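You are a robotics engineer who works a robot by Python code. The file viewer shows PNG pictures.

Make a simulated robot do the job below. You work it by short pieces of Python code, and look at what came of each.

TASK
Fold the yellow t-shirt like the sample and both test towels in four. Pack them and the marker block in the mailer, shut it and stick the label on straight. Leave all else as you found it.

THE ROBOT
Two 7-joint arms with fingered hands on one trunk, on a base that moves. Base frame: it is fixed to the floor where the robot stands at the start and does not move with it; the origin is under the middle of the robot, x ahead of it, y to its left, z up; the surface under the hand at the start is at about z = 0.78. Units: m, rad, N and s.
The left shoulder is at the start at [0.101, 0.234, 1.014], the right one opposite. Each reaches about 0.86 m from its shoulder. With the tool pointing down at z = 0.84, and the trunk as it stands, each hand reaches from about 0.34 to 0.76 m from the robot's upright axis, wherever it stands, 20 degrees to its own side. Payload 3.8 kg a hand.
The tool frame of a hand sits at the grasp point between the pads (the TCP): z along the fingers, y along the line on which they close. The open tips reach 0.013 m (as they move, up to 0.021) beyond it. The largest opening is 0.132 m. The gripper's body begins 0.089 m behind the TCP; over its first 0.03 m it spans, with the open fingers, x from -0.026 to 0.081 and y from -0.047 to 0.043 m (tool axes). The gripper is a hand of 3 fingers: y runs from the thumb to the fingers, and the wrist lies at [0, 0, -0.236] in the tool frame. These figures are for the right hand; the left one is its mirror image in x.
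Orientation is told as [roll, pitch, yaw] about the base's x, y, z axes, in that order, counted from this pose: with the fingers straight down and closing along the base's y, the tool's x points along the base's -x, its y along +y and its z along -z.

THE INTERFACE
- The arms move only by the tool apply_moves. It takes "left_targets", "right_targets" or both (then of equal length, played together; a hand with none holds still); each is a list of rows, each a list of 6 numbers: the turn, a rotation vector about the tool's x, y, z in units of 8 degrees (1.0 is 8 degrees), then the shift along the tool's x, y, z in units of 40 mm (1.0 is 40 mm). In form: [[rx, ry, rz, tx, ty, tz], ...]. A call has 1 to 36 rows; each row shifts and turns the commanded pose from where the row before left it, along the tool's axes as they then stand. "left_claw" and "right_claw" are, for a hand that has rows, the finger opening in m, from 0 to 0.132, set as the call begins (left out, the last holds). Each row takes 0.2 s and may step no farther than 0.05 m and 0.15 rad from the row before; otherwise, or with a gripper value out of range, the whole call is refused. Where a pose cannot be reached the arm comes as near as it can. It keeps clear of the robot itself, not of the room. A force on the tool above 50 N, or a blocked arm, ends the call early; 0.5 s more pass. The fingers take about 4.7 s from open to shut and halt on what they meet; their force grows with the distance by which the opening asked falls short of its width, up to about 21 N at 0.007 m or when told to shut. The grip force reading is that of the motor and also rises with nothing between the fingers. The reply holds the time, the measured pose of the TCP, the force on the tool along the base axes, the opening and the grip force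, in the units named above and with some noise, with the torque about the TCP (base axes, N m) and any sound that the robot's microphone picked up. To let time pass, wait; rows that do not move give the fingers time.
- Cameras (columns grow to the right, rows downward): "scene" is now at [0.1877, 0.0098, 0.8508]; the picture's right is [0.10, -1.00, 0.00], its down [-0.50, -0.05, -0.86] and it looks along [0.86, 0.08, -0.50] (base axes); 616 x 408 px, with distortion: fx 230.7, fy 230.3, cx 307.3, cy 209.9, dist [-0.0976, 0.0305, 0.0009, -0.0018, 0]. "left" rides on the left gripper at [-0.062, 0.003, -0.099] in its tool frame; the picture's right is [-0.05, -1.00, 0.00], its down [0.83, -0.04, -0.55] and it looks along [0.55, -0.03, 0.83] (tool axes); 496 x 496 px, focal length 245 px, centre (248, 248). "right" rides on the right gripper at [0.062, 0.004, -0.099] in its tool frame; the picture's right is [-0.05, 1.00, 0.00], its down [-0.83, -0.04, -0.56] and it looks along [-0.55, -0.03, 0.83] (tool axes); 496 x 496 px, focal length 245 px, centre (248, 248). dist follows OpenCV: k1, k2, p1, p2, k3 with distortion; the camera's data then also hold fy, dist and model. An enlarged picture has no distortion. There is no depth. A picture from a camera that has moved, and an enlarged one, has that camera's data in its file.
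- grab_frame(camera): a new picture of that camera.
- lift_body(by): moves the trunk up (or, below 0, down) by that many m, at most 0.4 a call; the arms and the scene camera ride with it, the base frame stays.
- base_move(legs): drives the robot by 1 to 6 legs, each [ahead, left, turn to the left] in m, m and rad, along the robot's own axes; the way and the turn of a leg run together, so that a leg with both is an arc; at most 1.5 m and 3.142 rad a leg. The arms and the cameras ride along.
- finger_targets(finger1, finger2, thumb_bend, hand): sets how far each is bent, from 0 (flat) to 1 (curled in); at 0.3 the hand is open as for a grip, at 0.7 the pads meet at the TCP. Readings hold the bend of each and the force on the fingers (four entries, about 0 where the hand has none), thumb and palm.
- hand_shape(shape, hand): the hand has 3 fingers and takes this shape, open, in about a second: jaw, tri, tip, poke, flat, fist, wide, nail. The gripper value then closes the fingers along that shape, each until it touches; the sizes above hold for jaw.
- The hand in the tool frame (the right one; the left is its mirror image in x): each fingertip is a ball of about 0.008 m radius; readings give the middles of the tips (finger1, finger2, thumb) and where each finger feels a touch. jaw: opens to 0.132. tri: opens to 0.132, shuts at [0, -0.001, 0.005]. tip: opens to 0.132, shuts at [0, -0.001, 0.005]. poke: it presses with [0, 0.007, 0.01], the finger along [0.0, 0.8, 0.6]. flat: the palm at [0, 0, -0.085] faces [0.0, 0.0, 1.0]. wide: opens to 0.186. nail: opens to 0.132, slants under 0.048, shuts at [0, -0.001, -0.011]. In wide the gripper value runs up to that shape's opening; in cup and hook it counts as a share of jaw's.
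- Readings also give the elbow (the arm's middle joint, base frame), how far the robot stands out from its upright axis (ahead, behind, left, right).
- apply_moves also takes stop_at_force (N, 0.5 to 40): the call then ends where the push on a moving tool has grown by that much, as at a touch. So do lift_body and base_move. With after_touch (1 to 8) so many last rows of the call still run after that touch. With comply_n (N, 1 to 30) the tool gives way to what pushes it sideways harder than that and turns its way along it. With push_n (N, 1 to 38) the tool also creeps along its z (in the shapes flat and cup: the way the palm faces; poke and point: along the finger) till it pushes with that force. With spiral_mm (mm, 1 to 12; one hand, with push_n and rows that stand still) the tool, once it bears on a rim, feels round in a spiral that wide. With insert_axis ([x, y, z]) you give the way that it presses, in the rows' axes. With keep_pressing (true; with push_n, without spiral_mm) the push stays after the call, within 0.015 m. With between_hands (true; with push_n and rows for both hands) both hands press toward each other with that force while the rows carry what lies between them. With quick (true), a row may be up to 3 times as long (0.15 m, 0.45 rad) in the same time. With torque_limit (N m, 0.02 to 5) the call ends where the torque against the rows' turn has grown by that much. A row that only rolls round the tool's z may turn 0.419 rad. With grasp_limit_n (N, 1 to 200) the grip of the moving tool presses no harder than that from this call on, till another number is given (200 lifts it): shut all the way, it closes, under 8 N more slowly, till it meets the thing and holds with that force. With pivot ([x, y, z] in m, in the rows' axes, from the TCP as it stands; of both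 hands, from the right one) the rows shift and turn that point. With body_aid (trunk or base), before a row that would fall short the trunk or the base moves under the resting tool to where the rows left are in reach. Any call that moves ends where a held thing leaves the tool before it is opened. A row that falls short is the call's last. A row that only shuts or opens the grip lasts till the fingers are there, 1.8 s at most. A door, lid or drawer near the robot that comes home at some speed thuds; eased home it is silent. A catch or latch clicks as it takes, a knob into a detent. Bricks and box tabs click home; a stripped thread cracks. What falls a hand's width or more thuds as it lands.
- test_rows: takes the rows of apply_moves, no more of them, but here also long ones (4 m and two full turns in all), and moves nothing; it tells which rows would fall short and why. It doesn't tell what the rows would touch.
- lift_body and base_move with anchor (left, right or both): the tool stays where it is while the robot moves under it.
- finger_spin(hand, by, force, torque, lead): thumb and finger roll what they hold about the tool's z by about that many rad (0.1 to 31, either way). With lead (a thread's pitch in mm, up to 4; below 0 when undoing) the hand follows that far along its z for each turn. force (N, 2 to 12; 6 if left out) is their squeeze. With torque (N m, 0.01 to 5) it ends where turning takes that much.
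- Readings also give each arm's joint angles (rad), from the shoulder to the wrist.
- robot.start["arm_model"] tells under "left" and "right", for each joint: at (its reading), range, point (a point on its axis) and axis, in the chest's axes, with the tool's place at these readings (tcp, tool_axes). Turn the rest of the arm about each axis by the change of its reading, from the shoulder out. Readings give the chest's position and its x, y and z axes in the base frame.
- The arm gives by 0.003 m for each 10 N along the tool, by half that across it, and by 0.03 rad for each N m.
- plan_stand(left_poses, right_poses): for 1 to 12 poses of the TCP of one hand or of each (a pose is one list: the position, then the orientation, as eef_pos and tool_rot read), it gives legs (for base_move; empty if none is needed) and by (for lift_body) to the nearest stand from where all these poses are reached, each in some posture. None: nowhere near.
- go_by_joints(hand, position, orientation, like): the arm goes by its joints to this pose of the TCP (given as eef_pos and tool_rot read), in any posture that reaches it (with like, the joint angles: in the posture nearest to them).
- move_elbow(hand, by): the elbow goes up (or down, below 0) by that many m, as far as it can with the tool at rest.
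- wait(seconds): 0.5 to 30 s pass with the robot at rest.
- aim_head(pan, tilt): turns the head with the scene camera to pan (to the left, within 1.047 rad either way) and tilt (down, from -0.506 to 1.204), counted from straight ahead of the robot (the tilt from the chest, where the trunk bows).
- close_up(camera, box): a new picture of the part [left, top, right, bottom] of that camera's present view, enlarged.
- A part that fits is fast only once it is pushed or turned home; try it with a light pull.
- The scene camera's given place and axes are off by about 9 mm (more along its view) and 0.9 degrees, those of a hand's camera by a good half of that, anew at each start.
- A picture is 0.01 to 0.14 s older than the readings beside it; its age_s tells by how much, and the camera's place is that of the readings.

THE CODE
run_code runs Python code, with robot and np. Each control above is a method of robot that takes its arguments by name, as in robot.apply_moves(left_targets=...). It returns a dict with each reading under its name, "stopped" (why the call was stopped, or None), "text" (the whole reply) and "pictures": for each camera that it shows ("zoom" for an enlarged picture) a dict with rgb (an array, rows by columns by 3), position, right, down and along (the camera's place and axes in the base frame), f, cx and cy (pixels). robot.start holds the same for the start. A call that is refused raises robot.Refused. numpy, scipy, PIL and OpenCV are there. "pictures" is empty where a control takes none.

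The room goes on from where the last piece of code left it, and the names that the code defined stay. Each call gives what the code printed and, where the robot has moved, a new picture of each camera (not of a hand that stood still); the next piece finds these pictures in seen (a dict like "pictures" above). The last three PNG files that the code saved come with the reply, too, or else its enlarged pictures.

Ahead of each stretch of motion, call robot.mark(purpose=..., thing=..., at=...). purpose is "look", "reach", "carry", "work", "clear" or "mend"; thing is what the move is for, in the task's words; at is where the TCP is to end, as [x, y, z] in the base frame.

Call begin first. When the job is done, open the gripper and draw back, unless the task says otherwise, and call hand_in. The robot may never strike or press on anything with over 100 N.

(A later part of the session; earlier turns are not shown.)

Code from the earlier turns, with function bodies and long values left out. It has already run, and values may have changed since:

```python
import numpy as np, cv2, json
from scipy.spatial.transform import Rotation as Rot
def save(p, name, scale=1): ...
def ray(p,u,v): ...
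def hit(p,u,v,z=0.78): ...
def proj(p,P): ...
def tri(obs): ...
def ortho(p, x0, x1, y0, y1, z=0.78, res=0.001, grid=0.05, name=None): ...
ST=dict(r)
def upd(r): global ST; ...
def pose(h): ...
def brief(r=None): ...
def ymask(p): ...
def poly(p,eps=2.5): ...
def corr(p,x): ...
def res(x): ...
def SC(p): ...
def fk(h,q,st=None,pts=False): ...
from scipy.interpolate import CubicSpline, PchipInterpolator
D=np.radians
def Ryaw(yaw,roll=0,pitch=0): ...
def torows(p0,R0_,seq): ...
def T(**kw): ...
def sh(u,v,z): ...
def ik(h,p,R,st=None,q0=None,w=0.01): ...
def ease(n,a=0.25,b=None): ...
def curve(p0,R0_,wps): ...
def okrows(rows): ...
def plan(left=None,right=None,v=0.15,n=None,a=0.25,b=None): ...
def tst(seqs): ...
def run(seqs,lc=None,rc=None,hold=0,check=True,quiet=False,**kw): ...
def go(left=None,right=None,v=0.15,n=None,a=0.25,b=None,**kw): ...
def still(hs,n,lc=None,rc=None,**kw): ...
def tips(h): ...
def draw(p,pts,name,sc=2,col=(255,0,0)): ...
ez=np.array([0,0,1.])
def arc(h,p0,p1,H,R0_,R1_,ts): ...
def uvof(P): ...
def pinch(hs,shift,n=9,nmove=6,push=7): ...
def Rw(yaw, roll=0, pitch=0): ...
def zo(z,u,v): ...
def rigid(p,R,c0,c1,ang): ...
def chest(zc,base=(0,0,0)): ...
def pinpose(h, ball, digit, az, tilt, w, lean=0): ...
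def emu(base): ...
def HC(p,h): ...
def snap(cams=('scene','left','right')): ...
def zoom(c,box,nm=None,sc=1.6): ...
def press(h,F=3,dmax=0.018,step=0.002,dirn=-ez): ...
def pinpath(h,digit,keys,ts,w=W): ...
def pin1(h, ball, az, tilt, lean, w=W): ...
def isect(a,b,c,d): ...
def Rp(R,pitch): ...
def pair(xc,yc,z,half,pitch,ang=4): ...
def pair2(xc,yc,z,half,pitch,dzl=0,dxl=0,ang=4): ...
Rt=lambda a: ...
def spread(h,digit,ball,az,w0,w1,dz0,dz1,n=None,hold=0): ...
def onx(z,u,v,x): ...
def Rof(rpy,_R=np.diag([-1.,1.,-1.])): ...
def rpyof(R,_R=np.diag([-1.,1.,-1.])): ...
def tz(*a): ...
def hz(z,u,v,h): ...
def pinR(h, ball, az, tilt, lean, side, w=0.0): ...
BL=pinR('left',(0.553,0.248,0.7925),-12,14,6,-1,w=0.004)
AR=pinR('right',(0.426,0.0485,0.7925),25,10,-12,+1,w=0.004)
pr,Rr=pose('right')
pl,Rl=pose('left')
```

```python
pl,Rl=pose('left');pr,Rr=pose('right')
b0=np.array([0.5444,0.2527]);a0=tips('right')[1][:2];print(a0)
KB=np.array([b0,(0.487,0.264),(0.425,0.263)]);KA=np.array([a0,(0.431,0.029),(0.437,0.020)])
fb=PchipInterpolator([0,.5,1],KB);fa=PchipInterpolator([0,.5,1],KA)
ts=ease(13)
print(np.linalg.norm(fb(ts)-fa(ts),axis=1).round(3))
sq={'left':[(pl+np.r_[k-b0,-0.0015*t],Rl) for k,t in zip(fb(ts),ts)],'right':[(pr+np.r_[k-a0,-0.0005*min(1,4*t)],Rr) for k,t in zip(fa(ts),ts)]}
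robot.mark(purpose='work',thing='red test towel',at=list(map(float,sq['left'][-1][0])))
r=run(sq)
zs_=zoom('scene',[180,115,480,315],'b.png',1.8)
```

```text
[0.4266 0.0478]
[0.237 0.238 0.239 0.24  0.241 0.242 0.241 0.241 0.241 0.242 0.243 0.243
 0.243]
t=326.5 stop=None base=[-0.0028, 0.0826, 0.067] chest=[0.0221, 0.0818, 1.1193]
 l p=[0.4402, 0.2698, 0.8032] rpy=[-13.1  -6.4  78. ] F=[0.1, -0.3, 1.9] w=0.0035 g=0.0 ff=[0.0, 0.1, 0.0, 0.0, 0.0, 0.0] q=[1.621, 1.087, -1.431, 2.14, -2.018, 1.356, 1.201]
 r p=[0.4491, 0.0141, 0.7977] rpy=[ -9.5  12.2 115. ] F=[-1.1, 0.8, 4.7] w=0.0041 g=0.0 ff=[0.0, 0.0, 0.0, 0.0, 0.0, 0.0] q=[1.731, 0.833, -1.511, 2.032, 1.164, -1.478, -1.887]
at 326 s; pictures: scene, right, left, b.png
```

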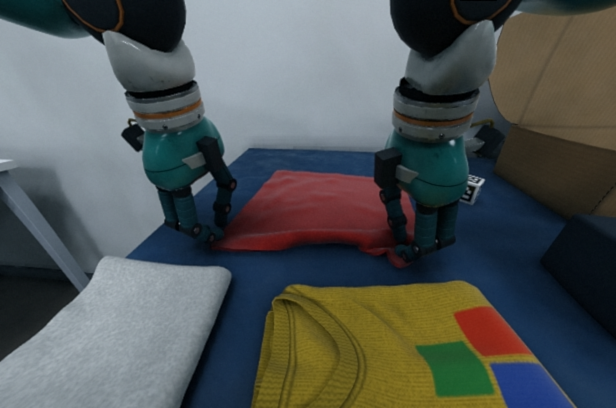

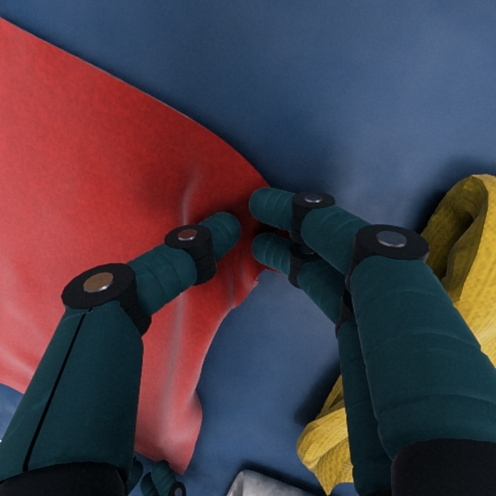

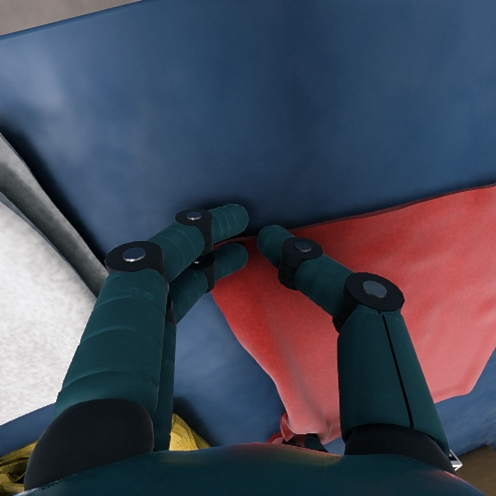

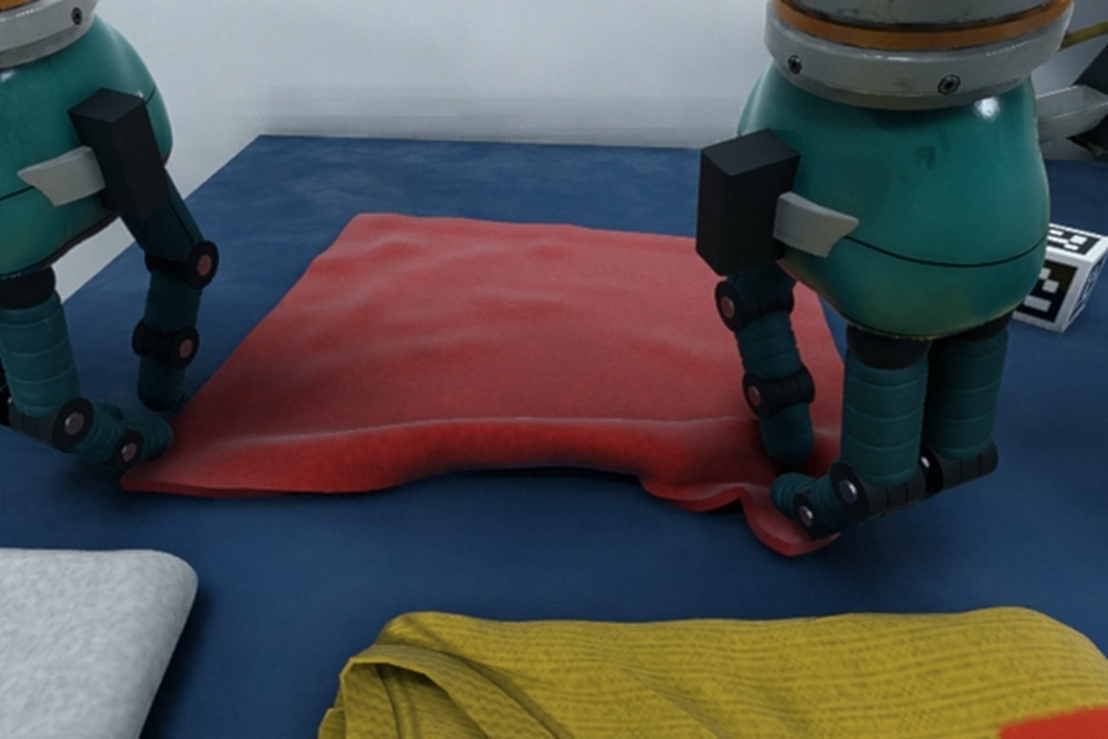

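```python
pl,Rl=pose('left');pr,Rr=pose('right')
robot.mark(purpose='reach',thing='red test towel',at=[0.45,0.245,0.80])
LH=(np.array([0.452,0.25,0.852]),Ryaw(92));RH=(np.array([0.458,0.025,0.847]),Ryaw(92))
s0={'left':[(pl+ez*0.006,Rl),(pl+ez*0.016,Rl)],'right':[(pr+ez*0.006,Rr),(pr+ez*0.016,Rr)]}
r=run(s0,quiet=True)
r=go(left=[LH],right=[RH],n=7,lc=0.036,rc=0.036)
P=snap()
oo=[ortho(P[c],0.36,0.76,-0.08,0.32,z=0.785,res=0.001,grid=0.05) for c in('left','right','scene')]
save(np.hstack(oo),'a.png',1.2)
zs_=zoom('scene',[180,115,480,315],'b.png',1.8)
```

```text
t=329.4 stop=None base=[-0.0028, 0.0826, 0.067] chest=[0.0223, 0.0816, 1.1195]
 l p=[0.4529, 0.2508, 0.852] rpy=[ 0.   0.  92.1] F=[-0.3, -0.4, 0.7] w=0.0346 g=0.1 ff=[0.1, 0.1, 0.0, 0.0, 0.0, 0.1] q=[1.716, 1.035, -1.33, 1.901, -1.599, 1.445, 1.213]
 r p=[0.4582, 0.026, 0.8472] rpy=[-0.2  0.1 91.9] F=[-0.4, -0.1, -0.2] w=0.0357 g=0.2 ff=[0.0, 0.1, 0.0, 0.1, 0.0, 0.0] q=[1.731, 0.89, -1.323, 1.874, 1.51, -1.477, -1.74]
at 329 s; pictures: scene, right, left, a.png, b.png
```

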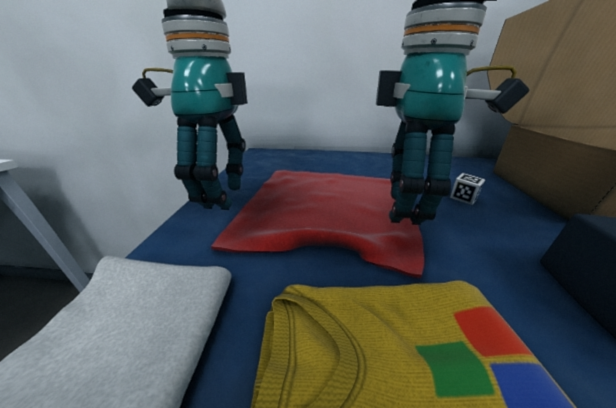

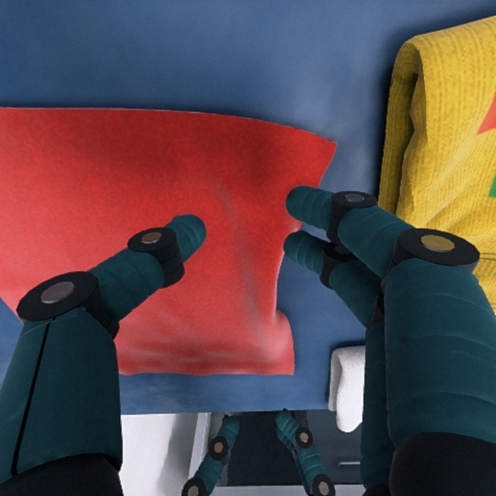

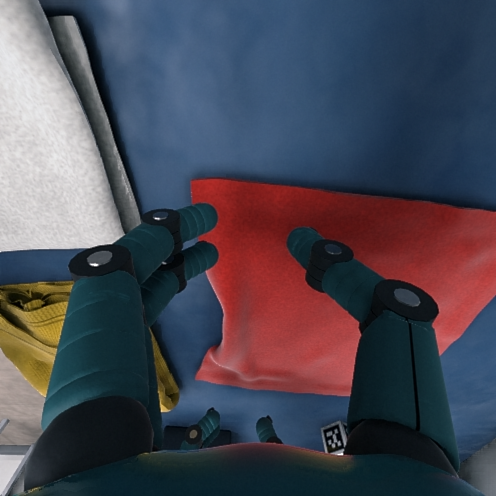

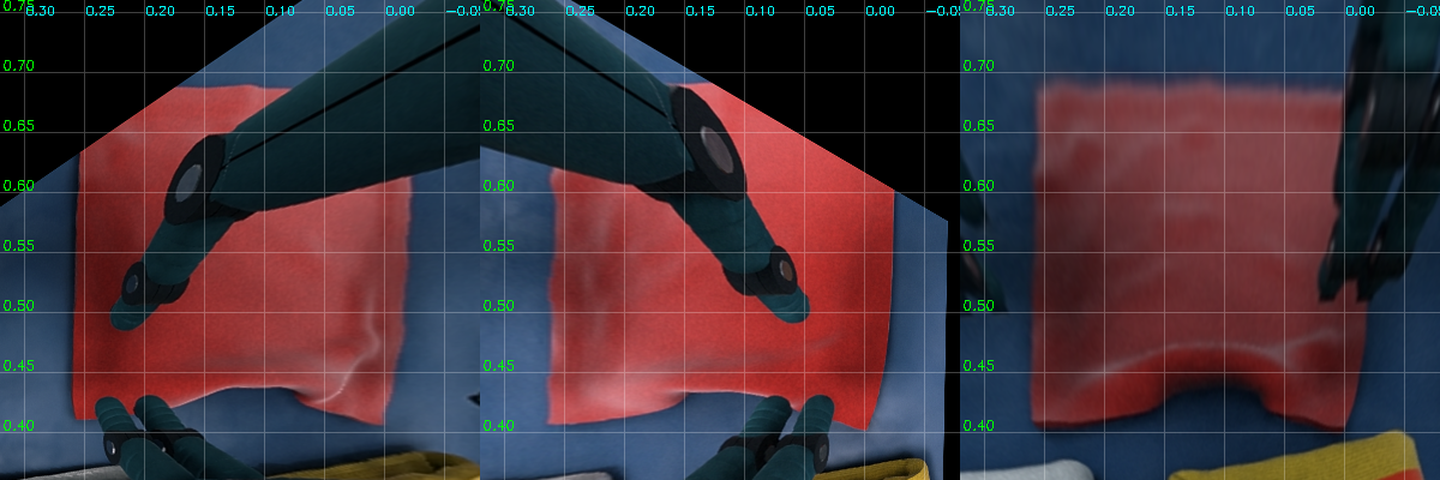

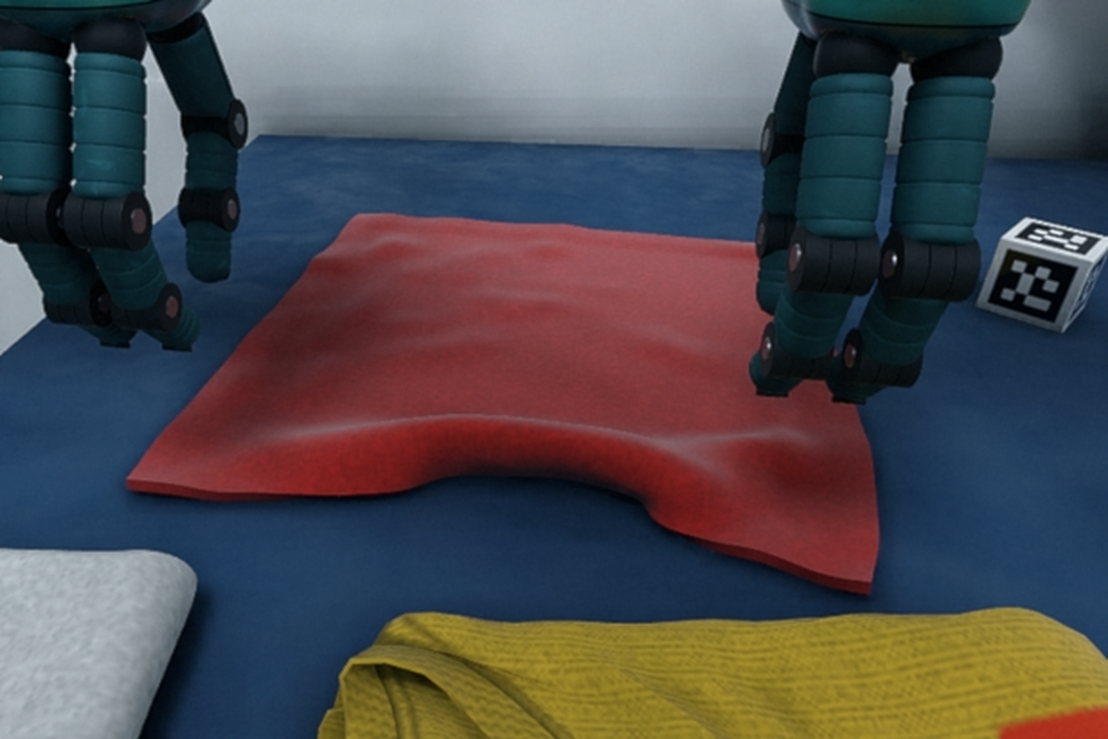

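```python
LP_=(np.array([0.4495,0.229,0.8035]),Ryaw(89));RP_=(np.array([0.448,0.022,0.7985]),Ryaw(82))
r=go(left=[(LP_[0]+ez*0.014,LP_[1]),LP_],right=[(RP_[0]+ez*0.014,RP_[1]),RP_],n=8,lc=0.038,rc=0.038)
assert np.linalg.norm(pose('left')[0]-LP_[0])<0.004 and np.linalg.norm(pose('right')[0]-RP_[0])<0.004
robot.mark(purpose='work',thing='red test towel',at=[0.615,0.223,0.82])
r=pinch(['left','right'],{'left':(0.013,0,0),'right':(0.013,-0.002,0)},push=6.5)
zs_=zoom('scene',[180,135,480,335],'b.png',1.8)
```

```text
t=331.5 stop=None base=[-0.0028, 0.0826, 0.067] chest=[0.022, 0.0818, 1.1201]
 l p=[0.4488, 0.2289, 0.8032] rpy=[ 0.1 -0.1 89.1] F=[-0.5, 0.0, 0.3] w=0.0363 g=0.1 ff=[0.0, 0.1, 0.0, 0.0, 0.0, 0.0] q=[1.653, 0.941, -1.379, 1.862, -1.696, 1.389, 1.211]
 r p=[0.4475, 0.0218, 0.7979] rpy=[ 0.2  0.3 82.3] F=[-0.2, 0.0, -0.4] w=0.0372 g=0.0 ff=[0.1, 0.0, 0.0, 0.1, 0.0, 0.0] q=[1.655, 0.869, -1.382, 1.878, 1.421, -1.405, -1.555]
t=332.7 stop=None base=[-0.0028, 0.0826, 0.067] chest=[0.0213, 0.0816, 1.1204]
 l p=[0.4491, 0.2287, 0.8] rpy=[ 0.1 -0.1 89.1] F=[-0.3, 1.4, 7.2] w=0.0378 g=0.0 ff=[0.0, 0.1, 0.1, 0.0, 0.0, 0.0] q=[1.646, 0.935, -1.381, 1.855, -1.703, 1.384, 1.21]
 r p=[0.4472, 0.0218, 0.7942] rpy=[ 0.3  0.3 82.2] F=[-0.6, -1.0, 6.9] w=0.0382 g=0.0 ff=[0.0, 0.0, 0.0, 0.0, 0.1, 0.0] q=[1.646, 0.864, -1.384, 1.871, 1.414, -1.4, -1.559]
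t=335.0 stop=None base=[-0.0028, 0.0826, 0.067] chest=[0.0211, 0.0815, 1.1203]
 l p=[0.4611, 0.2283, 0.8011] rpy=[ 0.1  0.  89.1] F=[-1.8, -0.7, 7.1] w=0.0034 g=17.8 ff=[0.1, 0.0, 0.0, 0.1, 0.0, 0.1] q=[1.653, 0.92, -1.375, 1.805, -1.691, 1.386, 1.171]
 r p=[0.4598, 0.0202, 0.7948] rpy=[ 0.2  0.2 82.2] F=[-1.7, 0.7, 5.4] w=0.0013 g=15.1 ff=[0.0, 0.0, 0.1, 0.0, 0.0, 0.1] q=[1.649, 0.862, -1.379, 1.827, 1.424, -1.4, -1.6]
left [[-0.012, 0.0129, 0.005], [0.0125, 0.0107, 0.0064], [0.0003, -0.0126, 0.0052]]
right [[0.0128, 0.0096, 0.0049], [-0.0112, 0.0084, 0.0062], [-0.0002, -0.0123, 0.0049]]
at 335 s; pictures: scene, right, left, b.png
```

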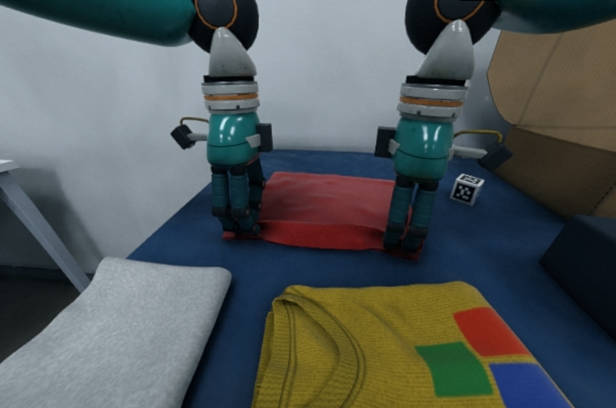

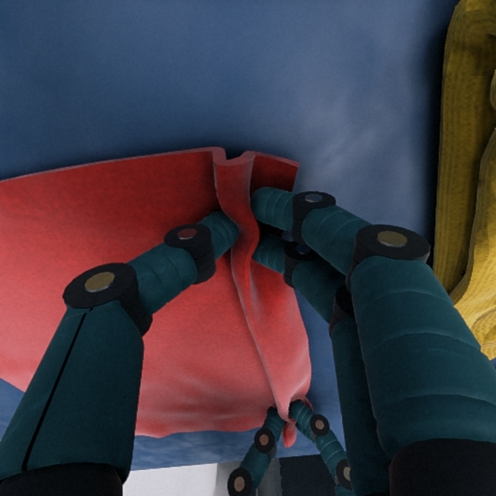

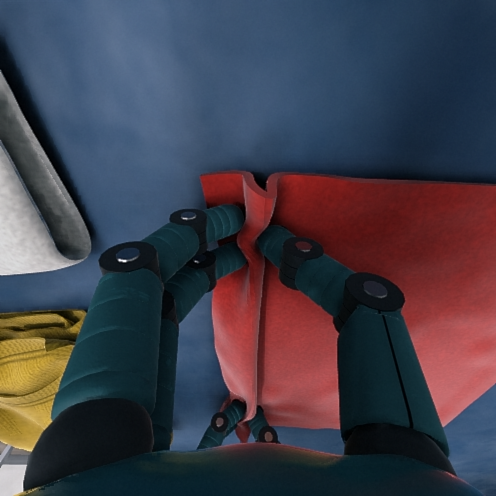

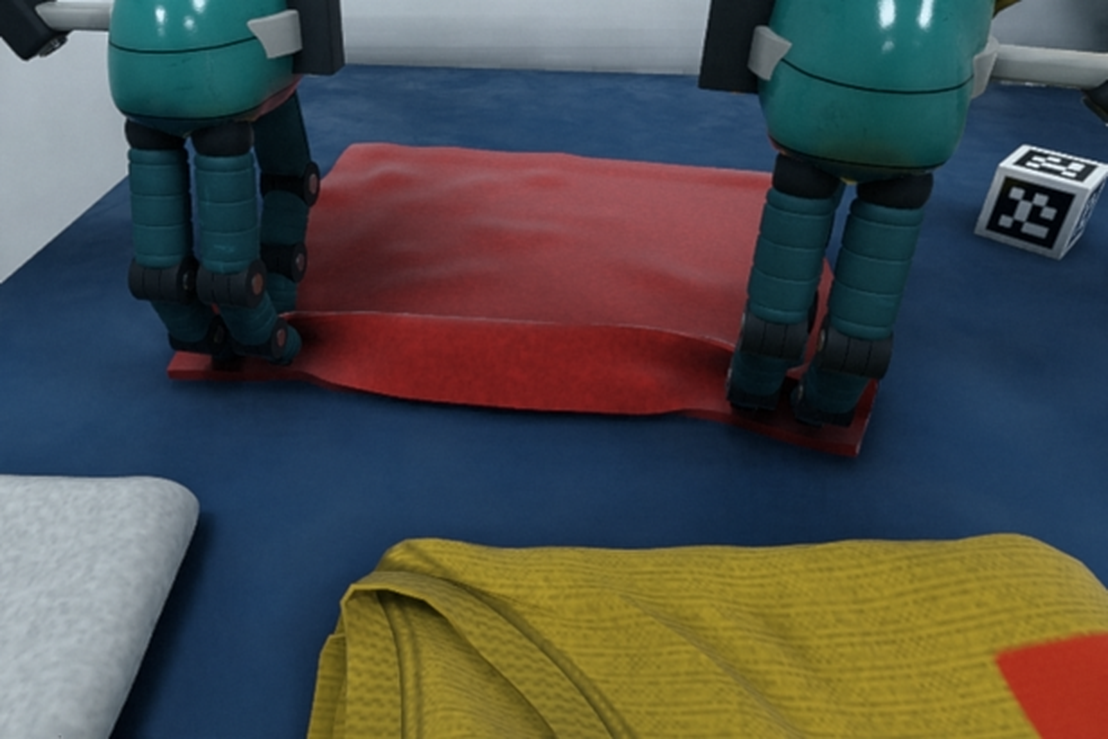

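```python
pl,Rl=pose('left');pr,Rr=pose('right')
ts=ease(17,0.2,0.25)
for pt in (20,12,5,0):
    Rb=Rw(89,0,pt)
    sq={'left':arc('left',pl,np.array([0.616,0.2215,0.822]),0.07,Rl,Rb,ts),'right':arc('right',pr,np.array([0.614,0.0075,0.817]),0.07,Rr,Rb,ts)}
    t=tst(sq);print(pt,t)
    if not any('short' in l for l in t): break
r=run(sq)
zs_=zoom('scene',[220,110,440,255],'b.png',1.8)
P=snap(['left','right'])
oo=[ortho(P[c],0.48,0.76,-0.08,0.32,z=0.788,res=0.0007,grid=0.05) for c in('left','right')]
save(np.hstack(oo),'a.png',1.2)
```

```text
20 ['left hand would fall short: row 14, 15, 16 (row 14: the arm is stretched; short by 0.015 m and 0.017 rad; the last pose is in reach with the trunk moved by -0.15 m; with body_aid the robot looks for a place from which the rows are in reach)', 'right hand would fall short: row 15, 16 (row 15: the arm is stretched; short by 0.006 m and 0.017 rad; the last pose is in reach with the trunk moved by -0.05 m; with body_aid the robot looks for a place from which the rows are in reach)']
12 ['every row is in reach']
t=338.9 stop=None base=[-0.0029, 0.0826, 0.067] chest=[0.0218, 0.0819, 1.1207]
 l p=[0.6126, 0.2219, 0.8213] rpy=[11.9  0.1 89.2] F=[-0.2, -3.8, 0.7] w=0.0041 g=20.8 ff=[0.0, 0.0, 0.0, 0.1, 0.0, 0.0] q=[1.855, 0.227, -1.41, 0.157, -1.429, 1.641, 0.227]
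 r p=[0.6146, 0.0089, 0.815] rpy=[11.9 -0.2 89.4] F=[-0.6, 3.7, -0.5] w=0.0013 g=20.6 ff=[0.0, 0.0, 0.0, 0.0, 0.0, 0.0] q=[1.761, 0.487, -1.288, 0.66, 1.637, -1.614, -2.525]
at 339 s; pictures: scene, right, left, b.png, a.png
```

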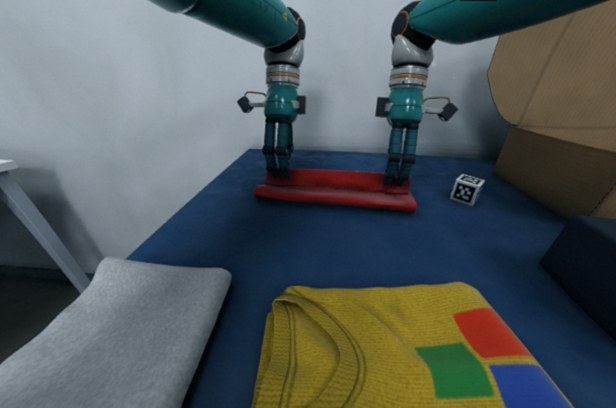

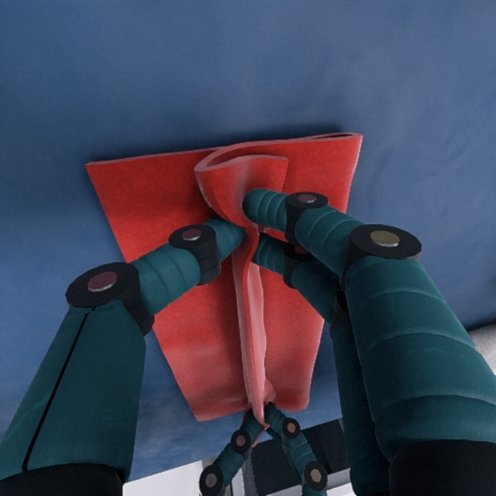

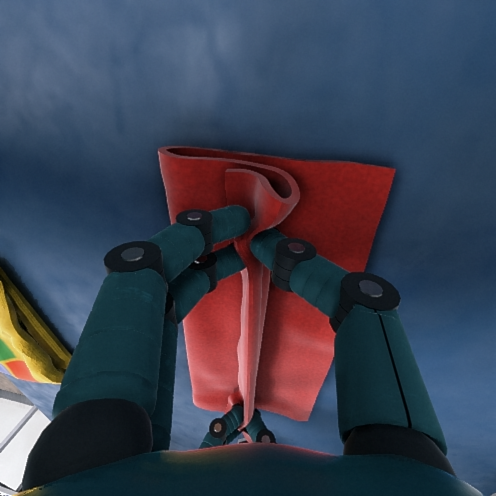

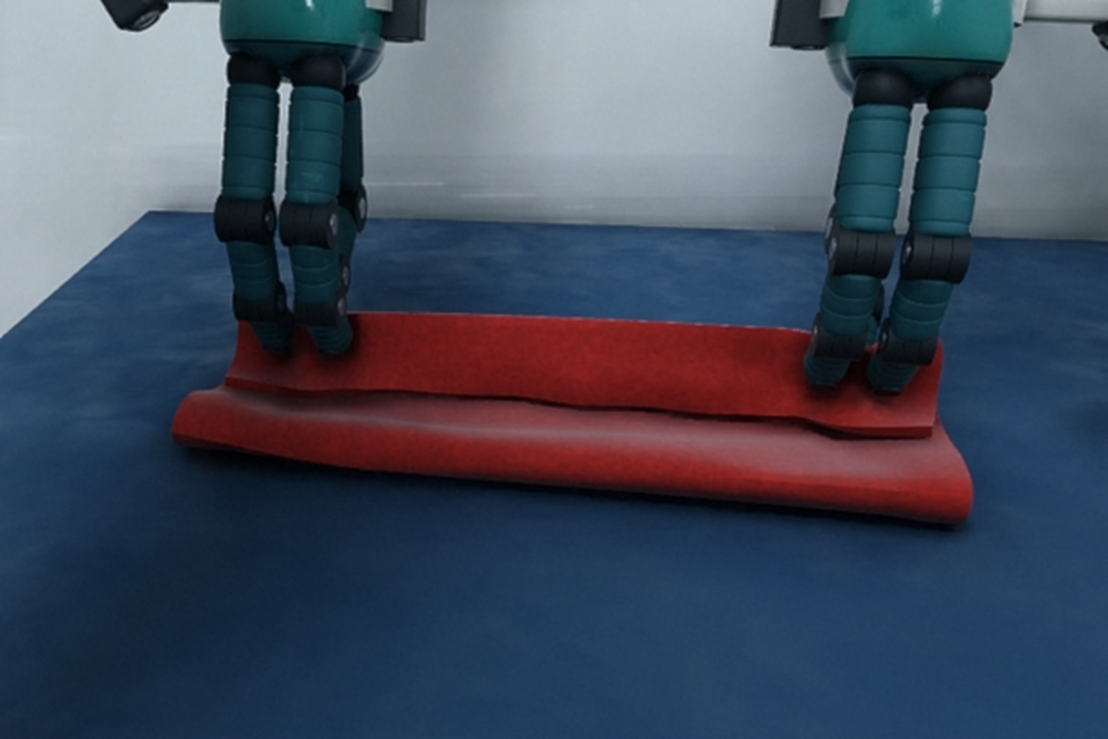

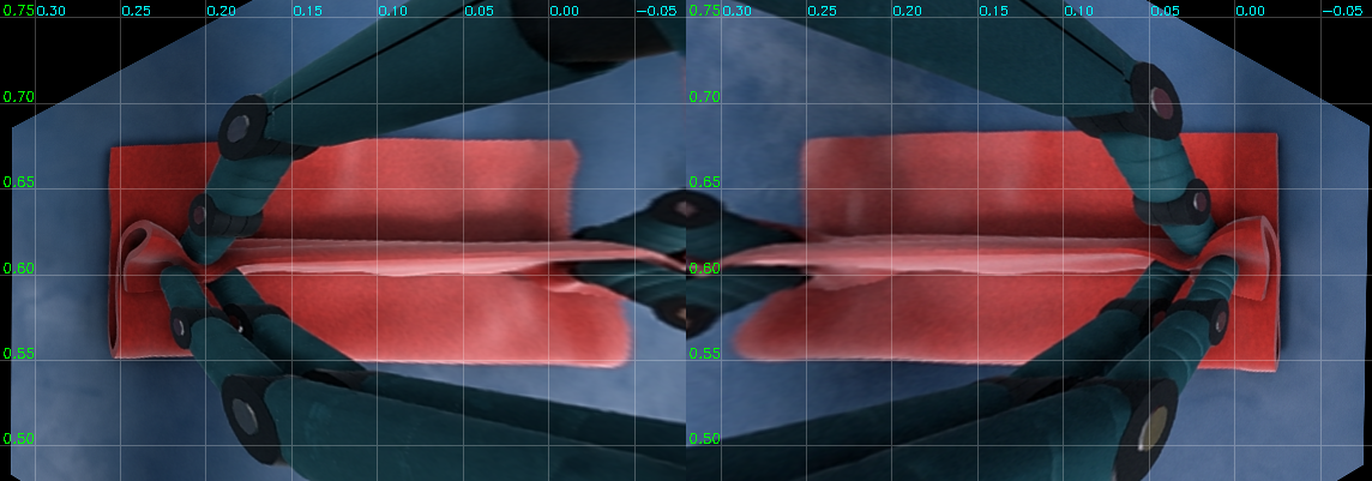

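```python
pl,Rl=pose('left');pr,Rr=pose('right')
r=run({'left':[(pl+np.array([-0.004,-0.001,0]),Rl),(pl+np.array([-0.007,-0.002,0]),Rl)],'right':[(pr+np.array([-0.001,0.0005,0]),Rr),(pr+np.array([-0.002,0.001,0]),Rr)]},quiet=True)
pl,Rl=pose('left');pr,Rr=pose('right')
robot.mark(purpose='clear',thing='red test towel',at=[0.60,0.22,0.865])
offs=[(0,0,12),(0.001,0,12),(0.002,0.002,11),(0.004,0.007,9),(0.004,0.016,6),(0.002,0.028,2),(-0.003,0.039,-3),(-0.009,0.046,-8),(-0.013,0.048,-12)]
sq={h:[(p+np.array([a,0,b]),Rw(89,0,c)) for a,b,c in offs] for h,p in(('left',pl),('right',pr))}
r=run(sq,lc=0.04,rc=0.04)
zs_=zoom('scene',[220,110,440,255],'b.png',1.8)
P=snap(['left','right'])
oo=[ortho(P[c],0.48,0.76,-0.08,0.32,z=0.792,res=0.0007,grid=0.05) for c in('left','right')]
save(np.hstack(oo),'a.png',1.2)
```

```text
t=342.2 stop=None base=[-0.0028, 0.0826, 0.067] chest=[0.0226, 0.0817, 1.1187]
 l p=[0.5951, 0.2208, 0.8689] rpy=[-11.9   0.   89.2] F=[0.0, -0.4, 0.5] w=0.0405 g=0.1 ff=[0.1, 0.1, 0.1, 0.0, 0.0, 0.0] q=[1.827, 0.817, -1.377, 1.442, -1.702, 1.34, 0.965]
 r p=[0.6001, 0.0084, 0.8623] rpy=[-11.7  -0.2  88.8] F=[-0.4, 0.0, -0.2] w=0.0409 g=0.0 ff=[0.1, 0.1, 0.0, 0.0, 0.1, 0.0] q=[1.794, 0.843, -1.354, 1.496, 1.398, -1.377, -1.979]
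at 342 s; pictures: scene, right, left, b.png, a.png
```

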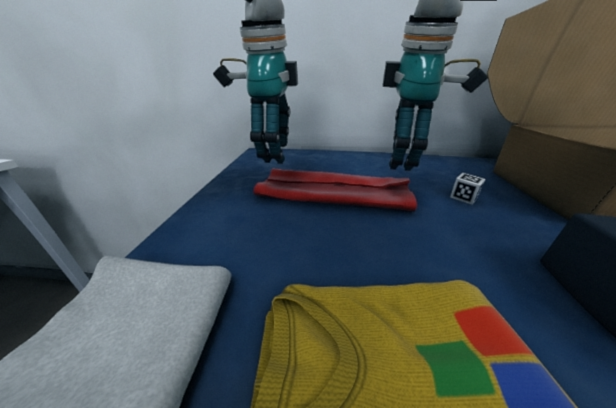

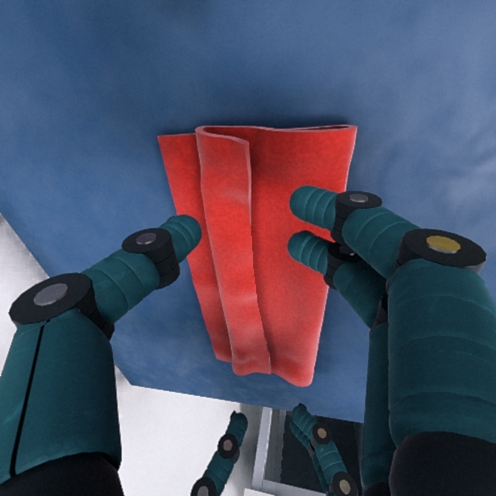

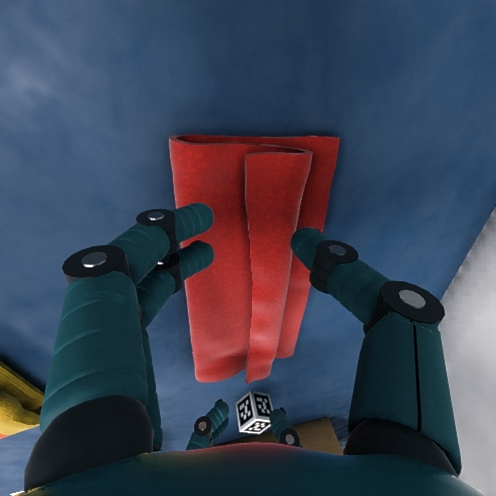

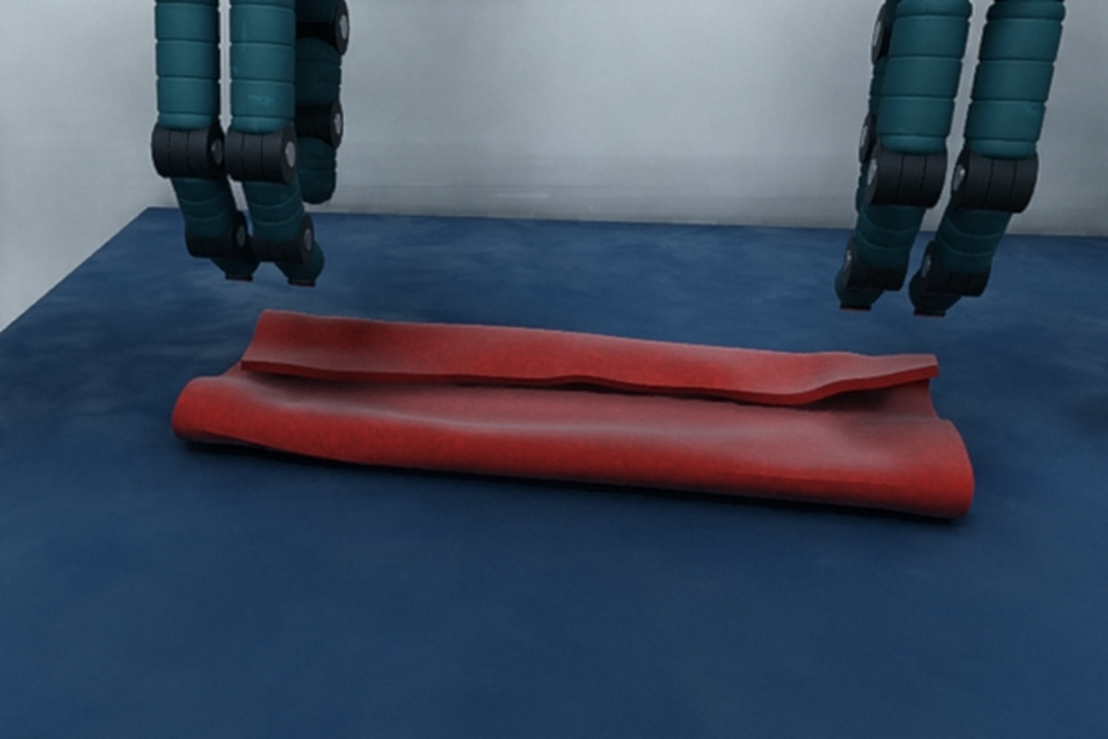

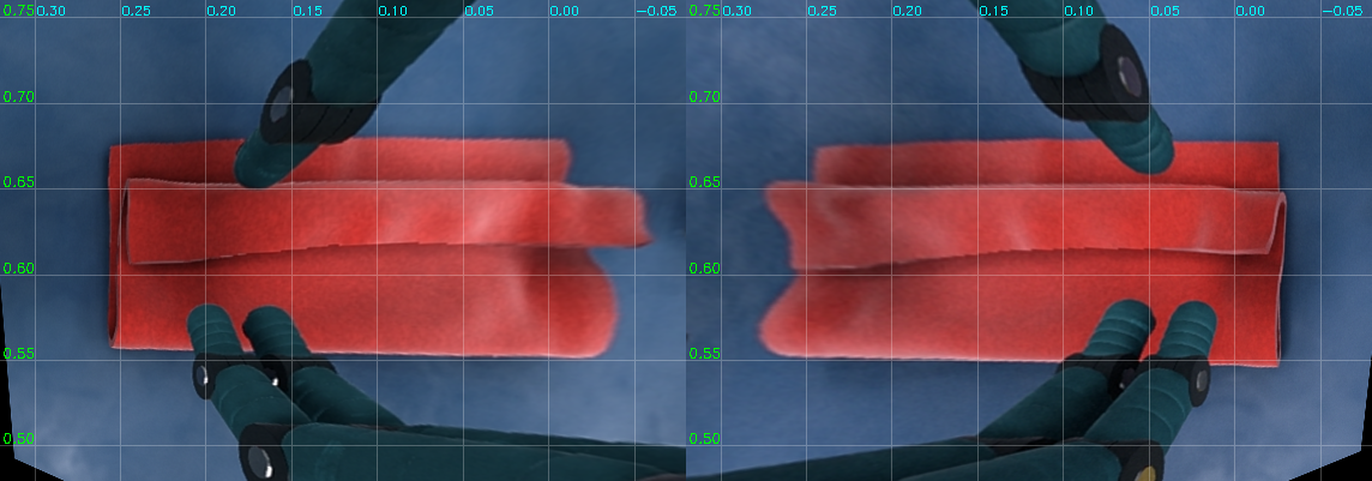

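```python
ww=0.085
keys=np.array([(0.588,0.812),(0.597,0.7995),(0.612,0.7972),(0.632,0.7972),(0.652,0.7978),(0.668,0.801),(0.676,0.815),(0.668,0.845)])
f=PchipInterpolator(np.linspace(0,1,len(keys)),keys)
kk=f(np.linspace(0,1,17))
SW={'left':[pinpose('left',(k[0],0.200,k[1]),'fingers',-1,20,ww) for k in kk],'right':[pinpose('right',(k[0],0.030,k[1]),'fingers',-1,20,ww) for k in kk]}
s1=plan(left=[SW['left'][0]],right=[SW['right'][0]],n=8,b=0.1)
sq={h:s1[h]+SW[h][1:] for h in SW}
print(tst(sq))
robot.mark(purpose='work',thing='red test towel',at=list(map(float,SW['left'][11][0])))
r=run(sq,lc=ww,rc=ww)
zs_=zoom('scene',[220,110,440,255],'b.png',1.8)
P=snap(['left','right'])
oo=[ortho(P[c],0.48,0.76,-0.08,0.32,z=0.788,res=0.0007,grid=0.05) for c in('left','right')]
save(np.hstack(oo),'a.png',1.2)
```

```text
['every row is in reach']
t=347.5 stop=None base=[-0.0029, 0.0826, 0.067] chest=[0.0223, 0.0818, 1.1196]
 l p=[0.714, 0.1988, 0.8719] rpy=[-20.    0.   88.8] F=[-0.5, -0.1, 0.2] w=0.0832 g=0.1 ff=[0.1, 0.0, 0.1, 0.0, 0.1, 0.0] q=[1.866, 0.503, -1.353, 0.796, -1.749, 1.21, 0.641]
 r p=[0.7136, 0.0302, 0.8669] rpy=[-20.2  -0.1  88.8] F=[-0.2, 0.1, -0.2] w=0.0825 g=0.0 ff=[0.0, 0.0, 0.1, 0.1, 0.1, 0.1] q=[1.838, 0.599, -1.361, 0.956, 1.326, -1.246, -2.244]
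at 348 s; pictures: scene, right, left, b.png, a.png
```

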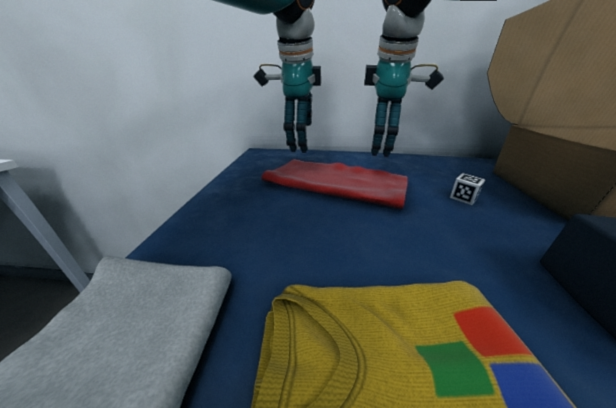

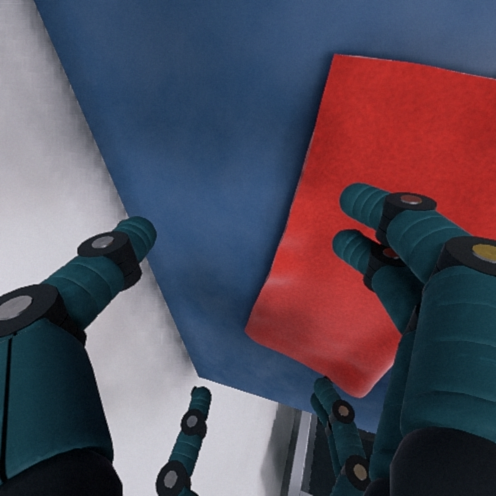

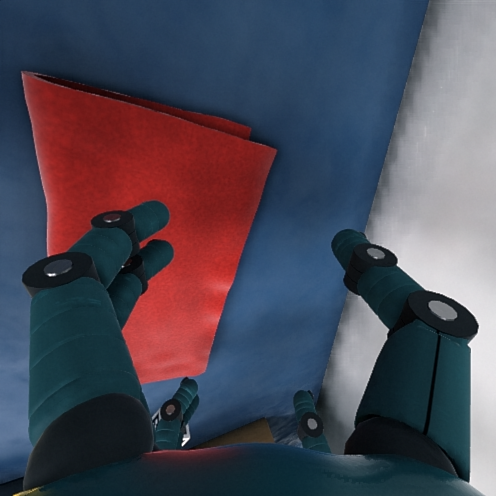

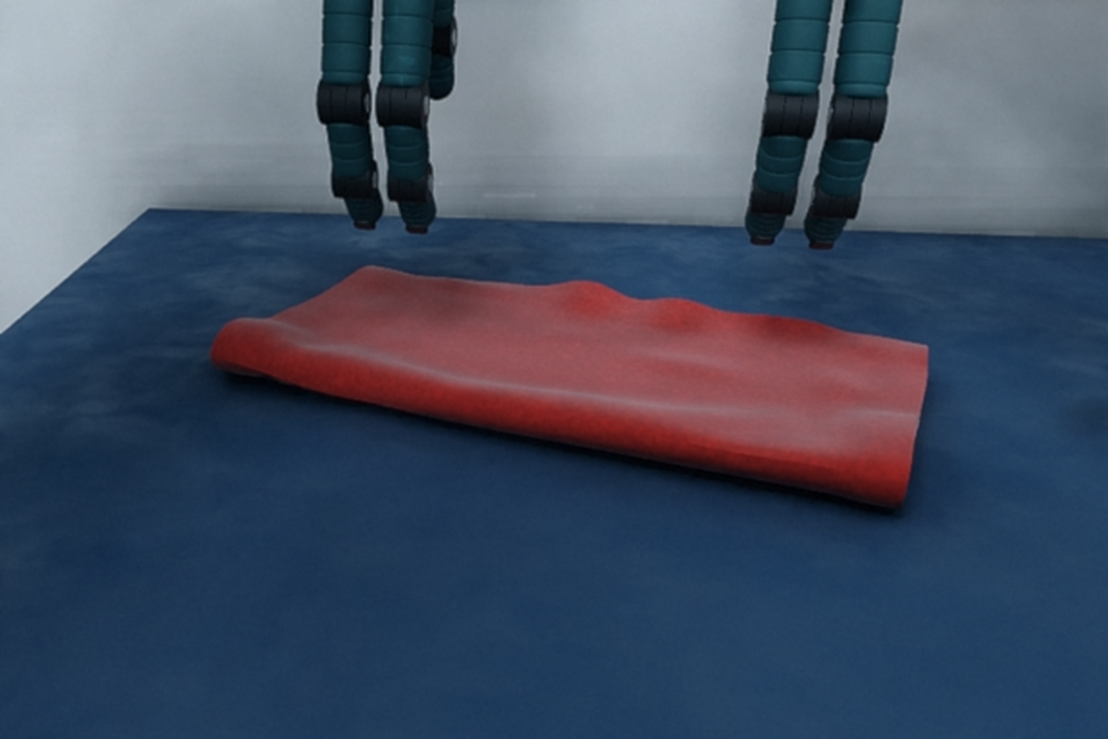

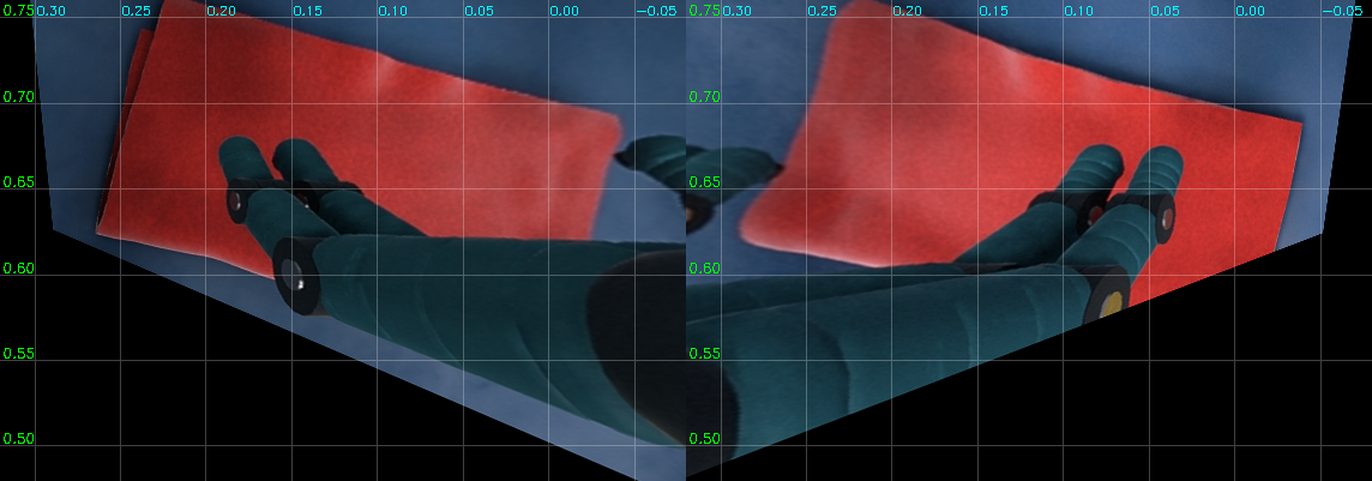

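```python
LQ=(np.array([0.6735,0.208,0.809]),Ryaw(-14.4));RQ=(np.array([0.628,0.022,0.803]),Ryaw(75.6))
sq=plan(left=[(np.array([0.685,0.208,0.845]),None),(LQ[0]+ez*0.012,LQ[1]),LQ],right=[(RQ[0]+np.array([0.01,0,0.03]),None),RQ],n=14)
print(tst(sq))
robot.mark(purpose='reach',thing='red test towel',at=list(map(float,LQ[0])))
r=run(sq,lc=0.038,rc=0.06)
P=snap(['left','right'])
oo=[ortho(P[c],0.50,0.80,-0.08,0.32,z=0.788,res=0.0007,grid=0.05) for c in('left','right')]
save(np.hstack(oo),'a.png',1.2);print(tips('left'))
```

```text
['left hand would fall short: row 14, 15, 16 (row 14: the arm is stretched; short by 0.002 m and 0.087 rad; the last pose is in reach with the trunk moved by -0.05 m; with body_aid the robot looks for a place from which the rows are in reach)']
NOT RUN ['left hand would fall short: row 14, 15, 16 (row 14: the arm is stretched; short by 0.002 m and 0.087 rad; the last pose is in reach with the trunk moved by -0.05 m; with body_aid the robot looks for a place from which the rows are in reach)']
Traceback (most recent call last):
  File "code143", line 5, in <module>
    r=run(sq,lc=0.038,rc=0.06)
  File "code12", line 39, in run
    if any('short' in l for l in t): print('NOT RUN',t);raise RuntimeError('unreachable')
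                                                        ^^^^^^^^^^^^^^^^^^^^^^^^^^^^^^^^^
RuntimeError: unreachable
at 348 s; pictures: scene
```

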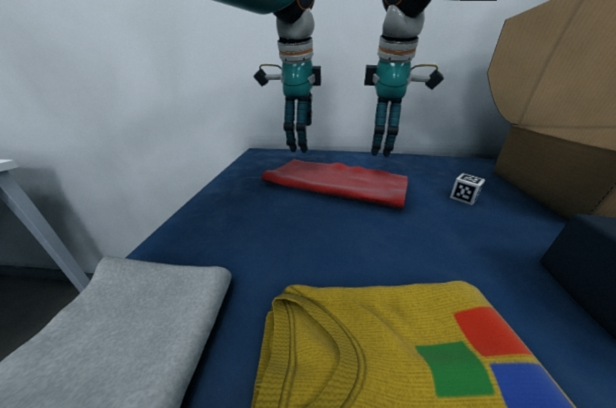

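```python
def lean_about_closing(yaw,deg):
    ax=np.array([-np.sin(D(yaw)),np.cos(D(yaw)),0]);return Rot.from_rotvec(ax*D(deg)).as_matrix()@Ryaw(yaw)
LQ=(np.array([0.672,0.2085,0.811]),lean_about_closing(-14.4,-11))
sq=plan(left=[(np.array([0.685,0.208,0.845]),None),(LQ[0]+ez*0.012,LQ[1]),LQ],right=[(RQ[0]+np.array([0.01,0,0.03]),None),RQ],n=14)
print(tst(sq))
r=run(sq,lc=0.038,rc=0.06)
P=snap(['left','right'])
oo=[ortho(P[c],0.50,0.80,-0.08,0.32,z=0.788,res=0.0007,grid=0.05) for c in('left','right')]
save(np.hstack(oo),'a.png',1.2);print(tips('left'))
```

```text
['every row is in reach']
t=351.6 stop=None base=[-0.0028, 0.0826, 0.067] chest=[0.0221, 0.0817, 1.12]
 l p=[0.6717, 0.2085, 0.811] rpy=[ -0.1 -11.  -14.2] F=[-0.5, -0.2, 0.9] w=0.037 g=0.1 ff=[0.0, 0.0, 0.1, 0.0, 0.1, 0.1] q=[1.787, 0.529, -1.396, 0.829, -1.62, 1.225, -1.194]
 r p=[0.628, 0.0211, 0.8027] rpy=[ 0.3  0.3 75.9] F=[-0.2, 0.0, -0.3] w=0.0599 g=0.1 ff=[0.0, 0.1, 0.0, 0.1, 0.0, 0.1] q=[1.74, 0.583, -1.335, 0.951, 1.527, -1.429, -2.089]
[[0.6912 0.2319 0.8088]
 [0.6677 0.2372 0.8036]
 [0.6656 0.1817 0.8073]]
at 352 s; pictures: scene, right, left, a.png
```

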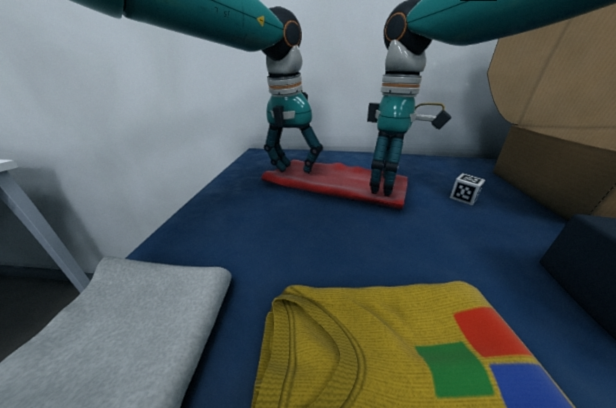

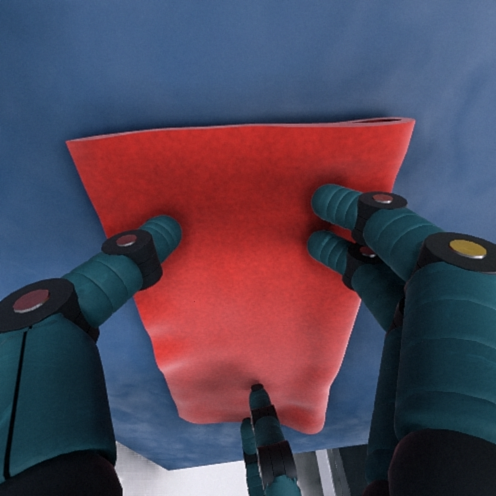

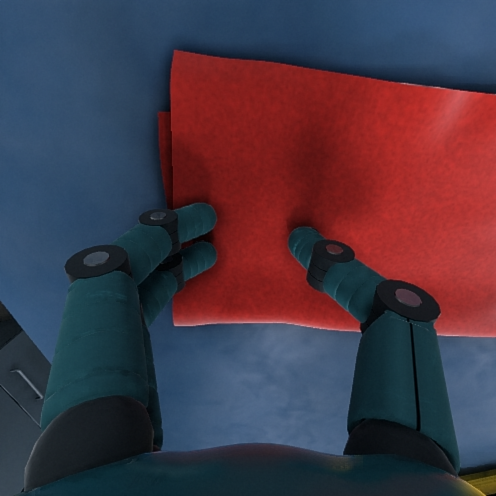

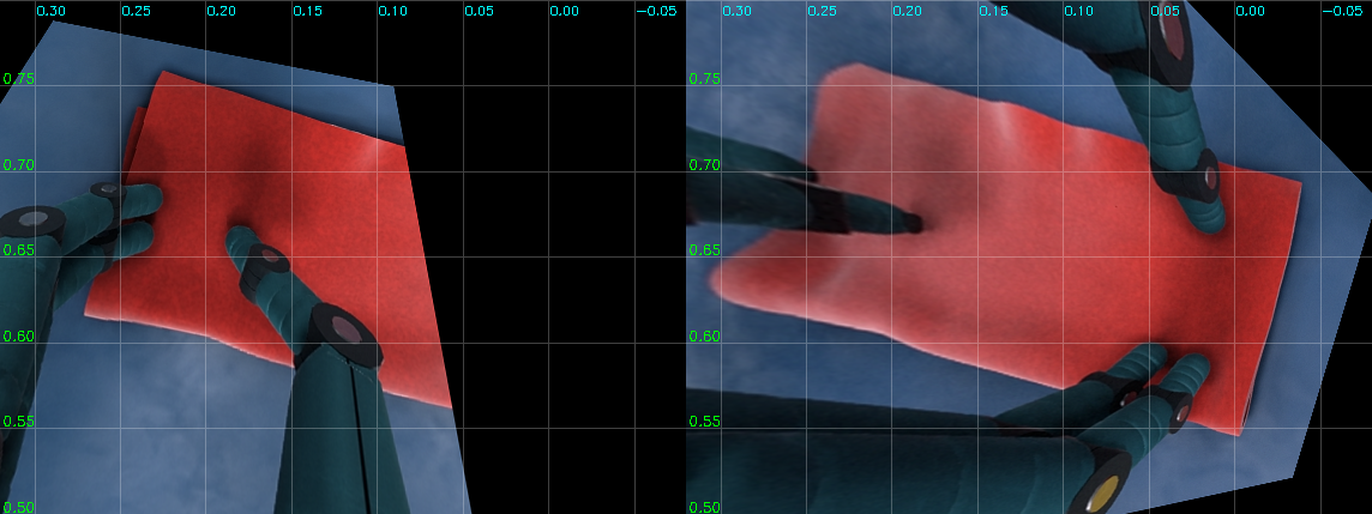

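```python
pl,Rl=pose('left');pr,Rr=pose('right')
dd=-np.array([np.cos(D(-14.4)),np.sin(D(-14.4)),0])
robot.mark(purpose='work',thing='red test towel',at=[0.50,0.20,0.805])
fr=[0,0.003,0.008,0.014,0.019,0.022]
sq={'left':[(pl+dd*a-ez*0.0003,Rl) for a in fr],'right':[(pr+dd*a-ez*0.0018,Rr) for a in fr]}
r=run(sq,hold=1)
P=snap(['left','right'])
oo=[ortho(P[c],0.50,0.80,-0.08,0.32,z=0.788,res=0.0007,grid=0.05) for c in('left','right')]
save(np.hstack(oo),'a.png',1.2)
```

```text
t=353.2 stop=None base=[-0.0028, 0.0826, 0.067] chest=[0.0222, 0.0818, 1.12]
 l p=[0.6507, 0.2137, 0.8108] rpy=[ -0.1 -11.  -14.2] F=[-0.2, -0.5, 1.0] w=0.037 g=0.0 ff=[0.0, 0.1, 0.1, 0.0, 0.1, 0.1] q=[1.772, 0.621, -1.41, 1.021, -1.646, 1.218, -1.087]
 r p=[0.6063, 0.0264, 0.8013] rpy=[ 0.3  0.3 76. ] F=[-0.1, 0.0, 0.0] w=0.0599 g=0.0 ff=[0.1, 0.1, 0.1, 0.0, 0.0, 0.0] q=[1.723, 0.63, -1.333, 1.098, 1.51, -1.429, -1.99]
at 353 s; pictures: scene, right, left, a.png
```

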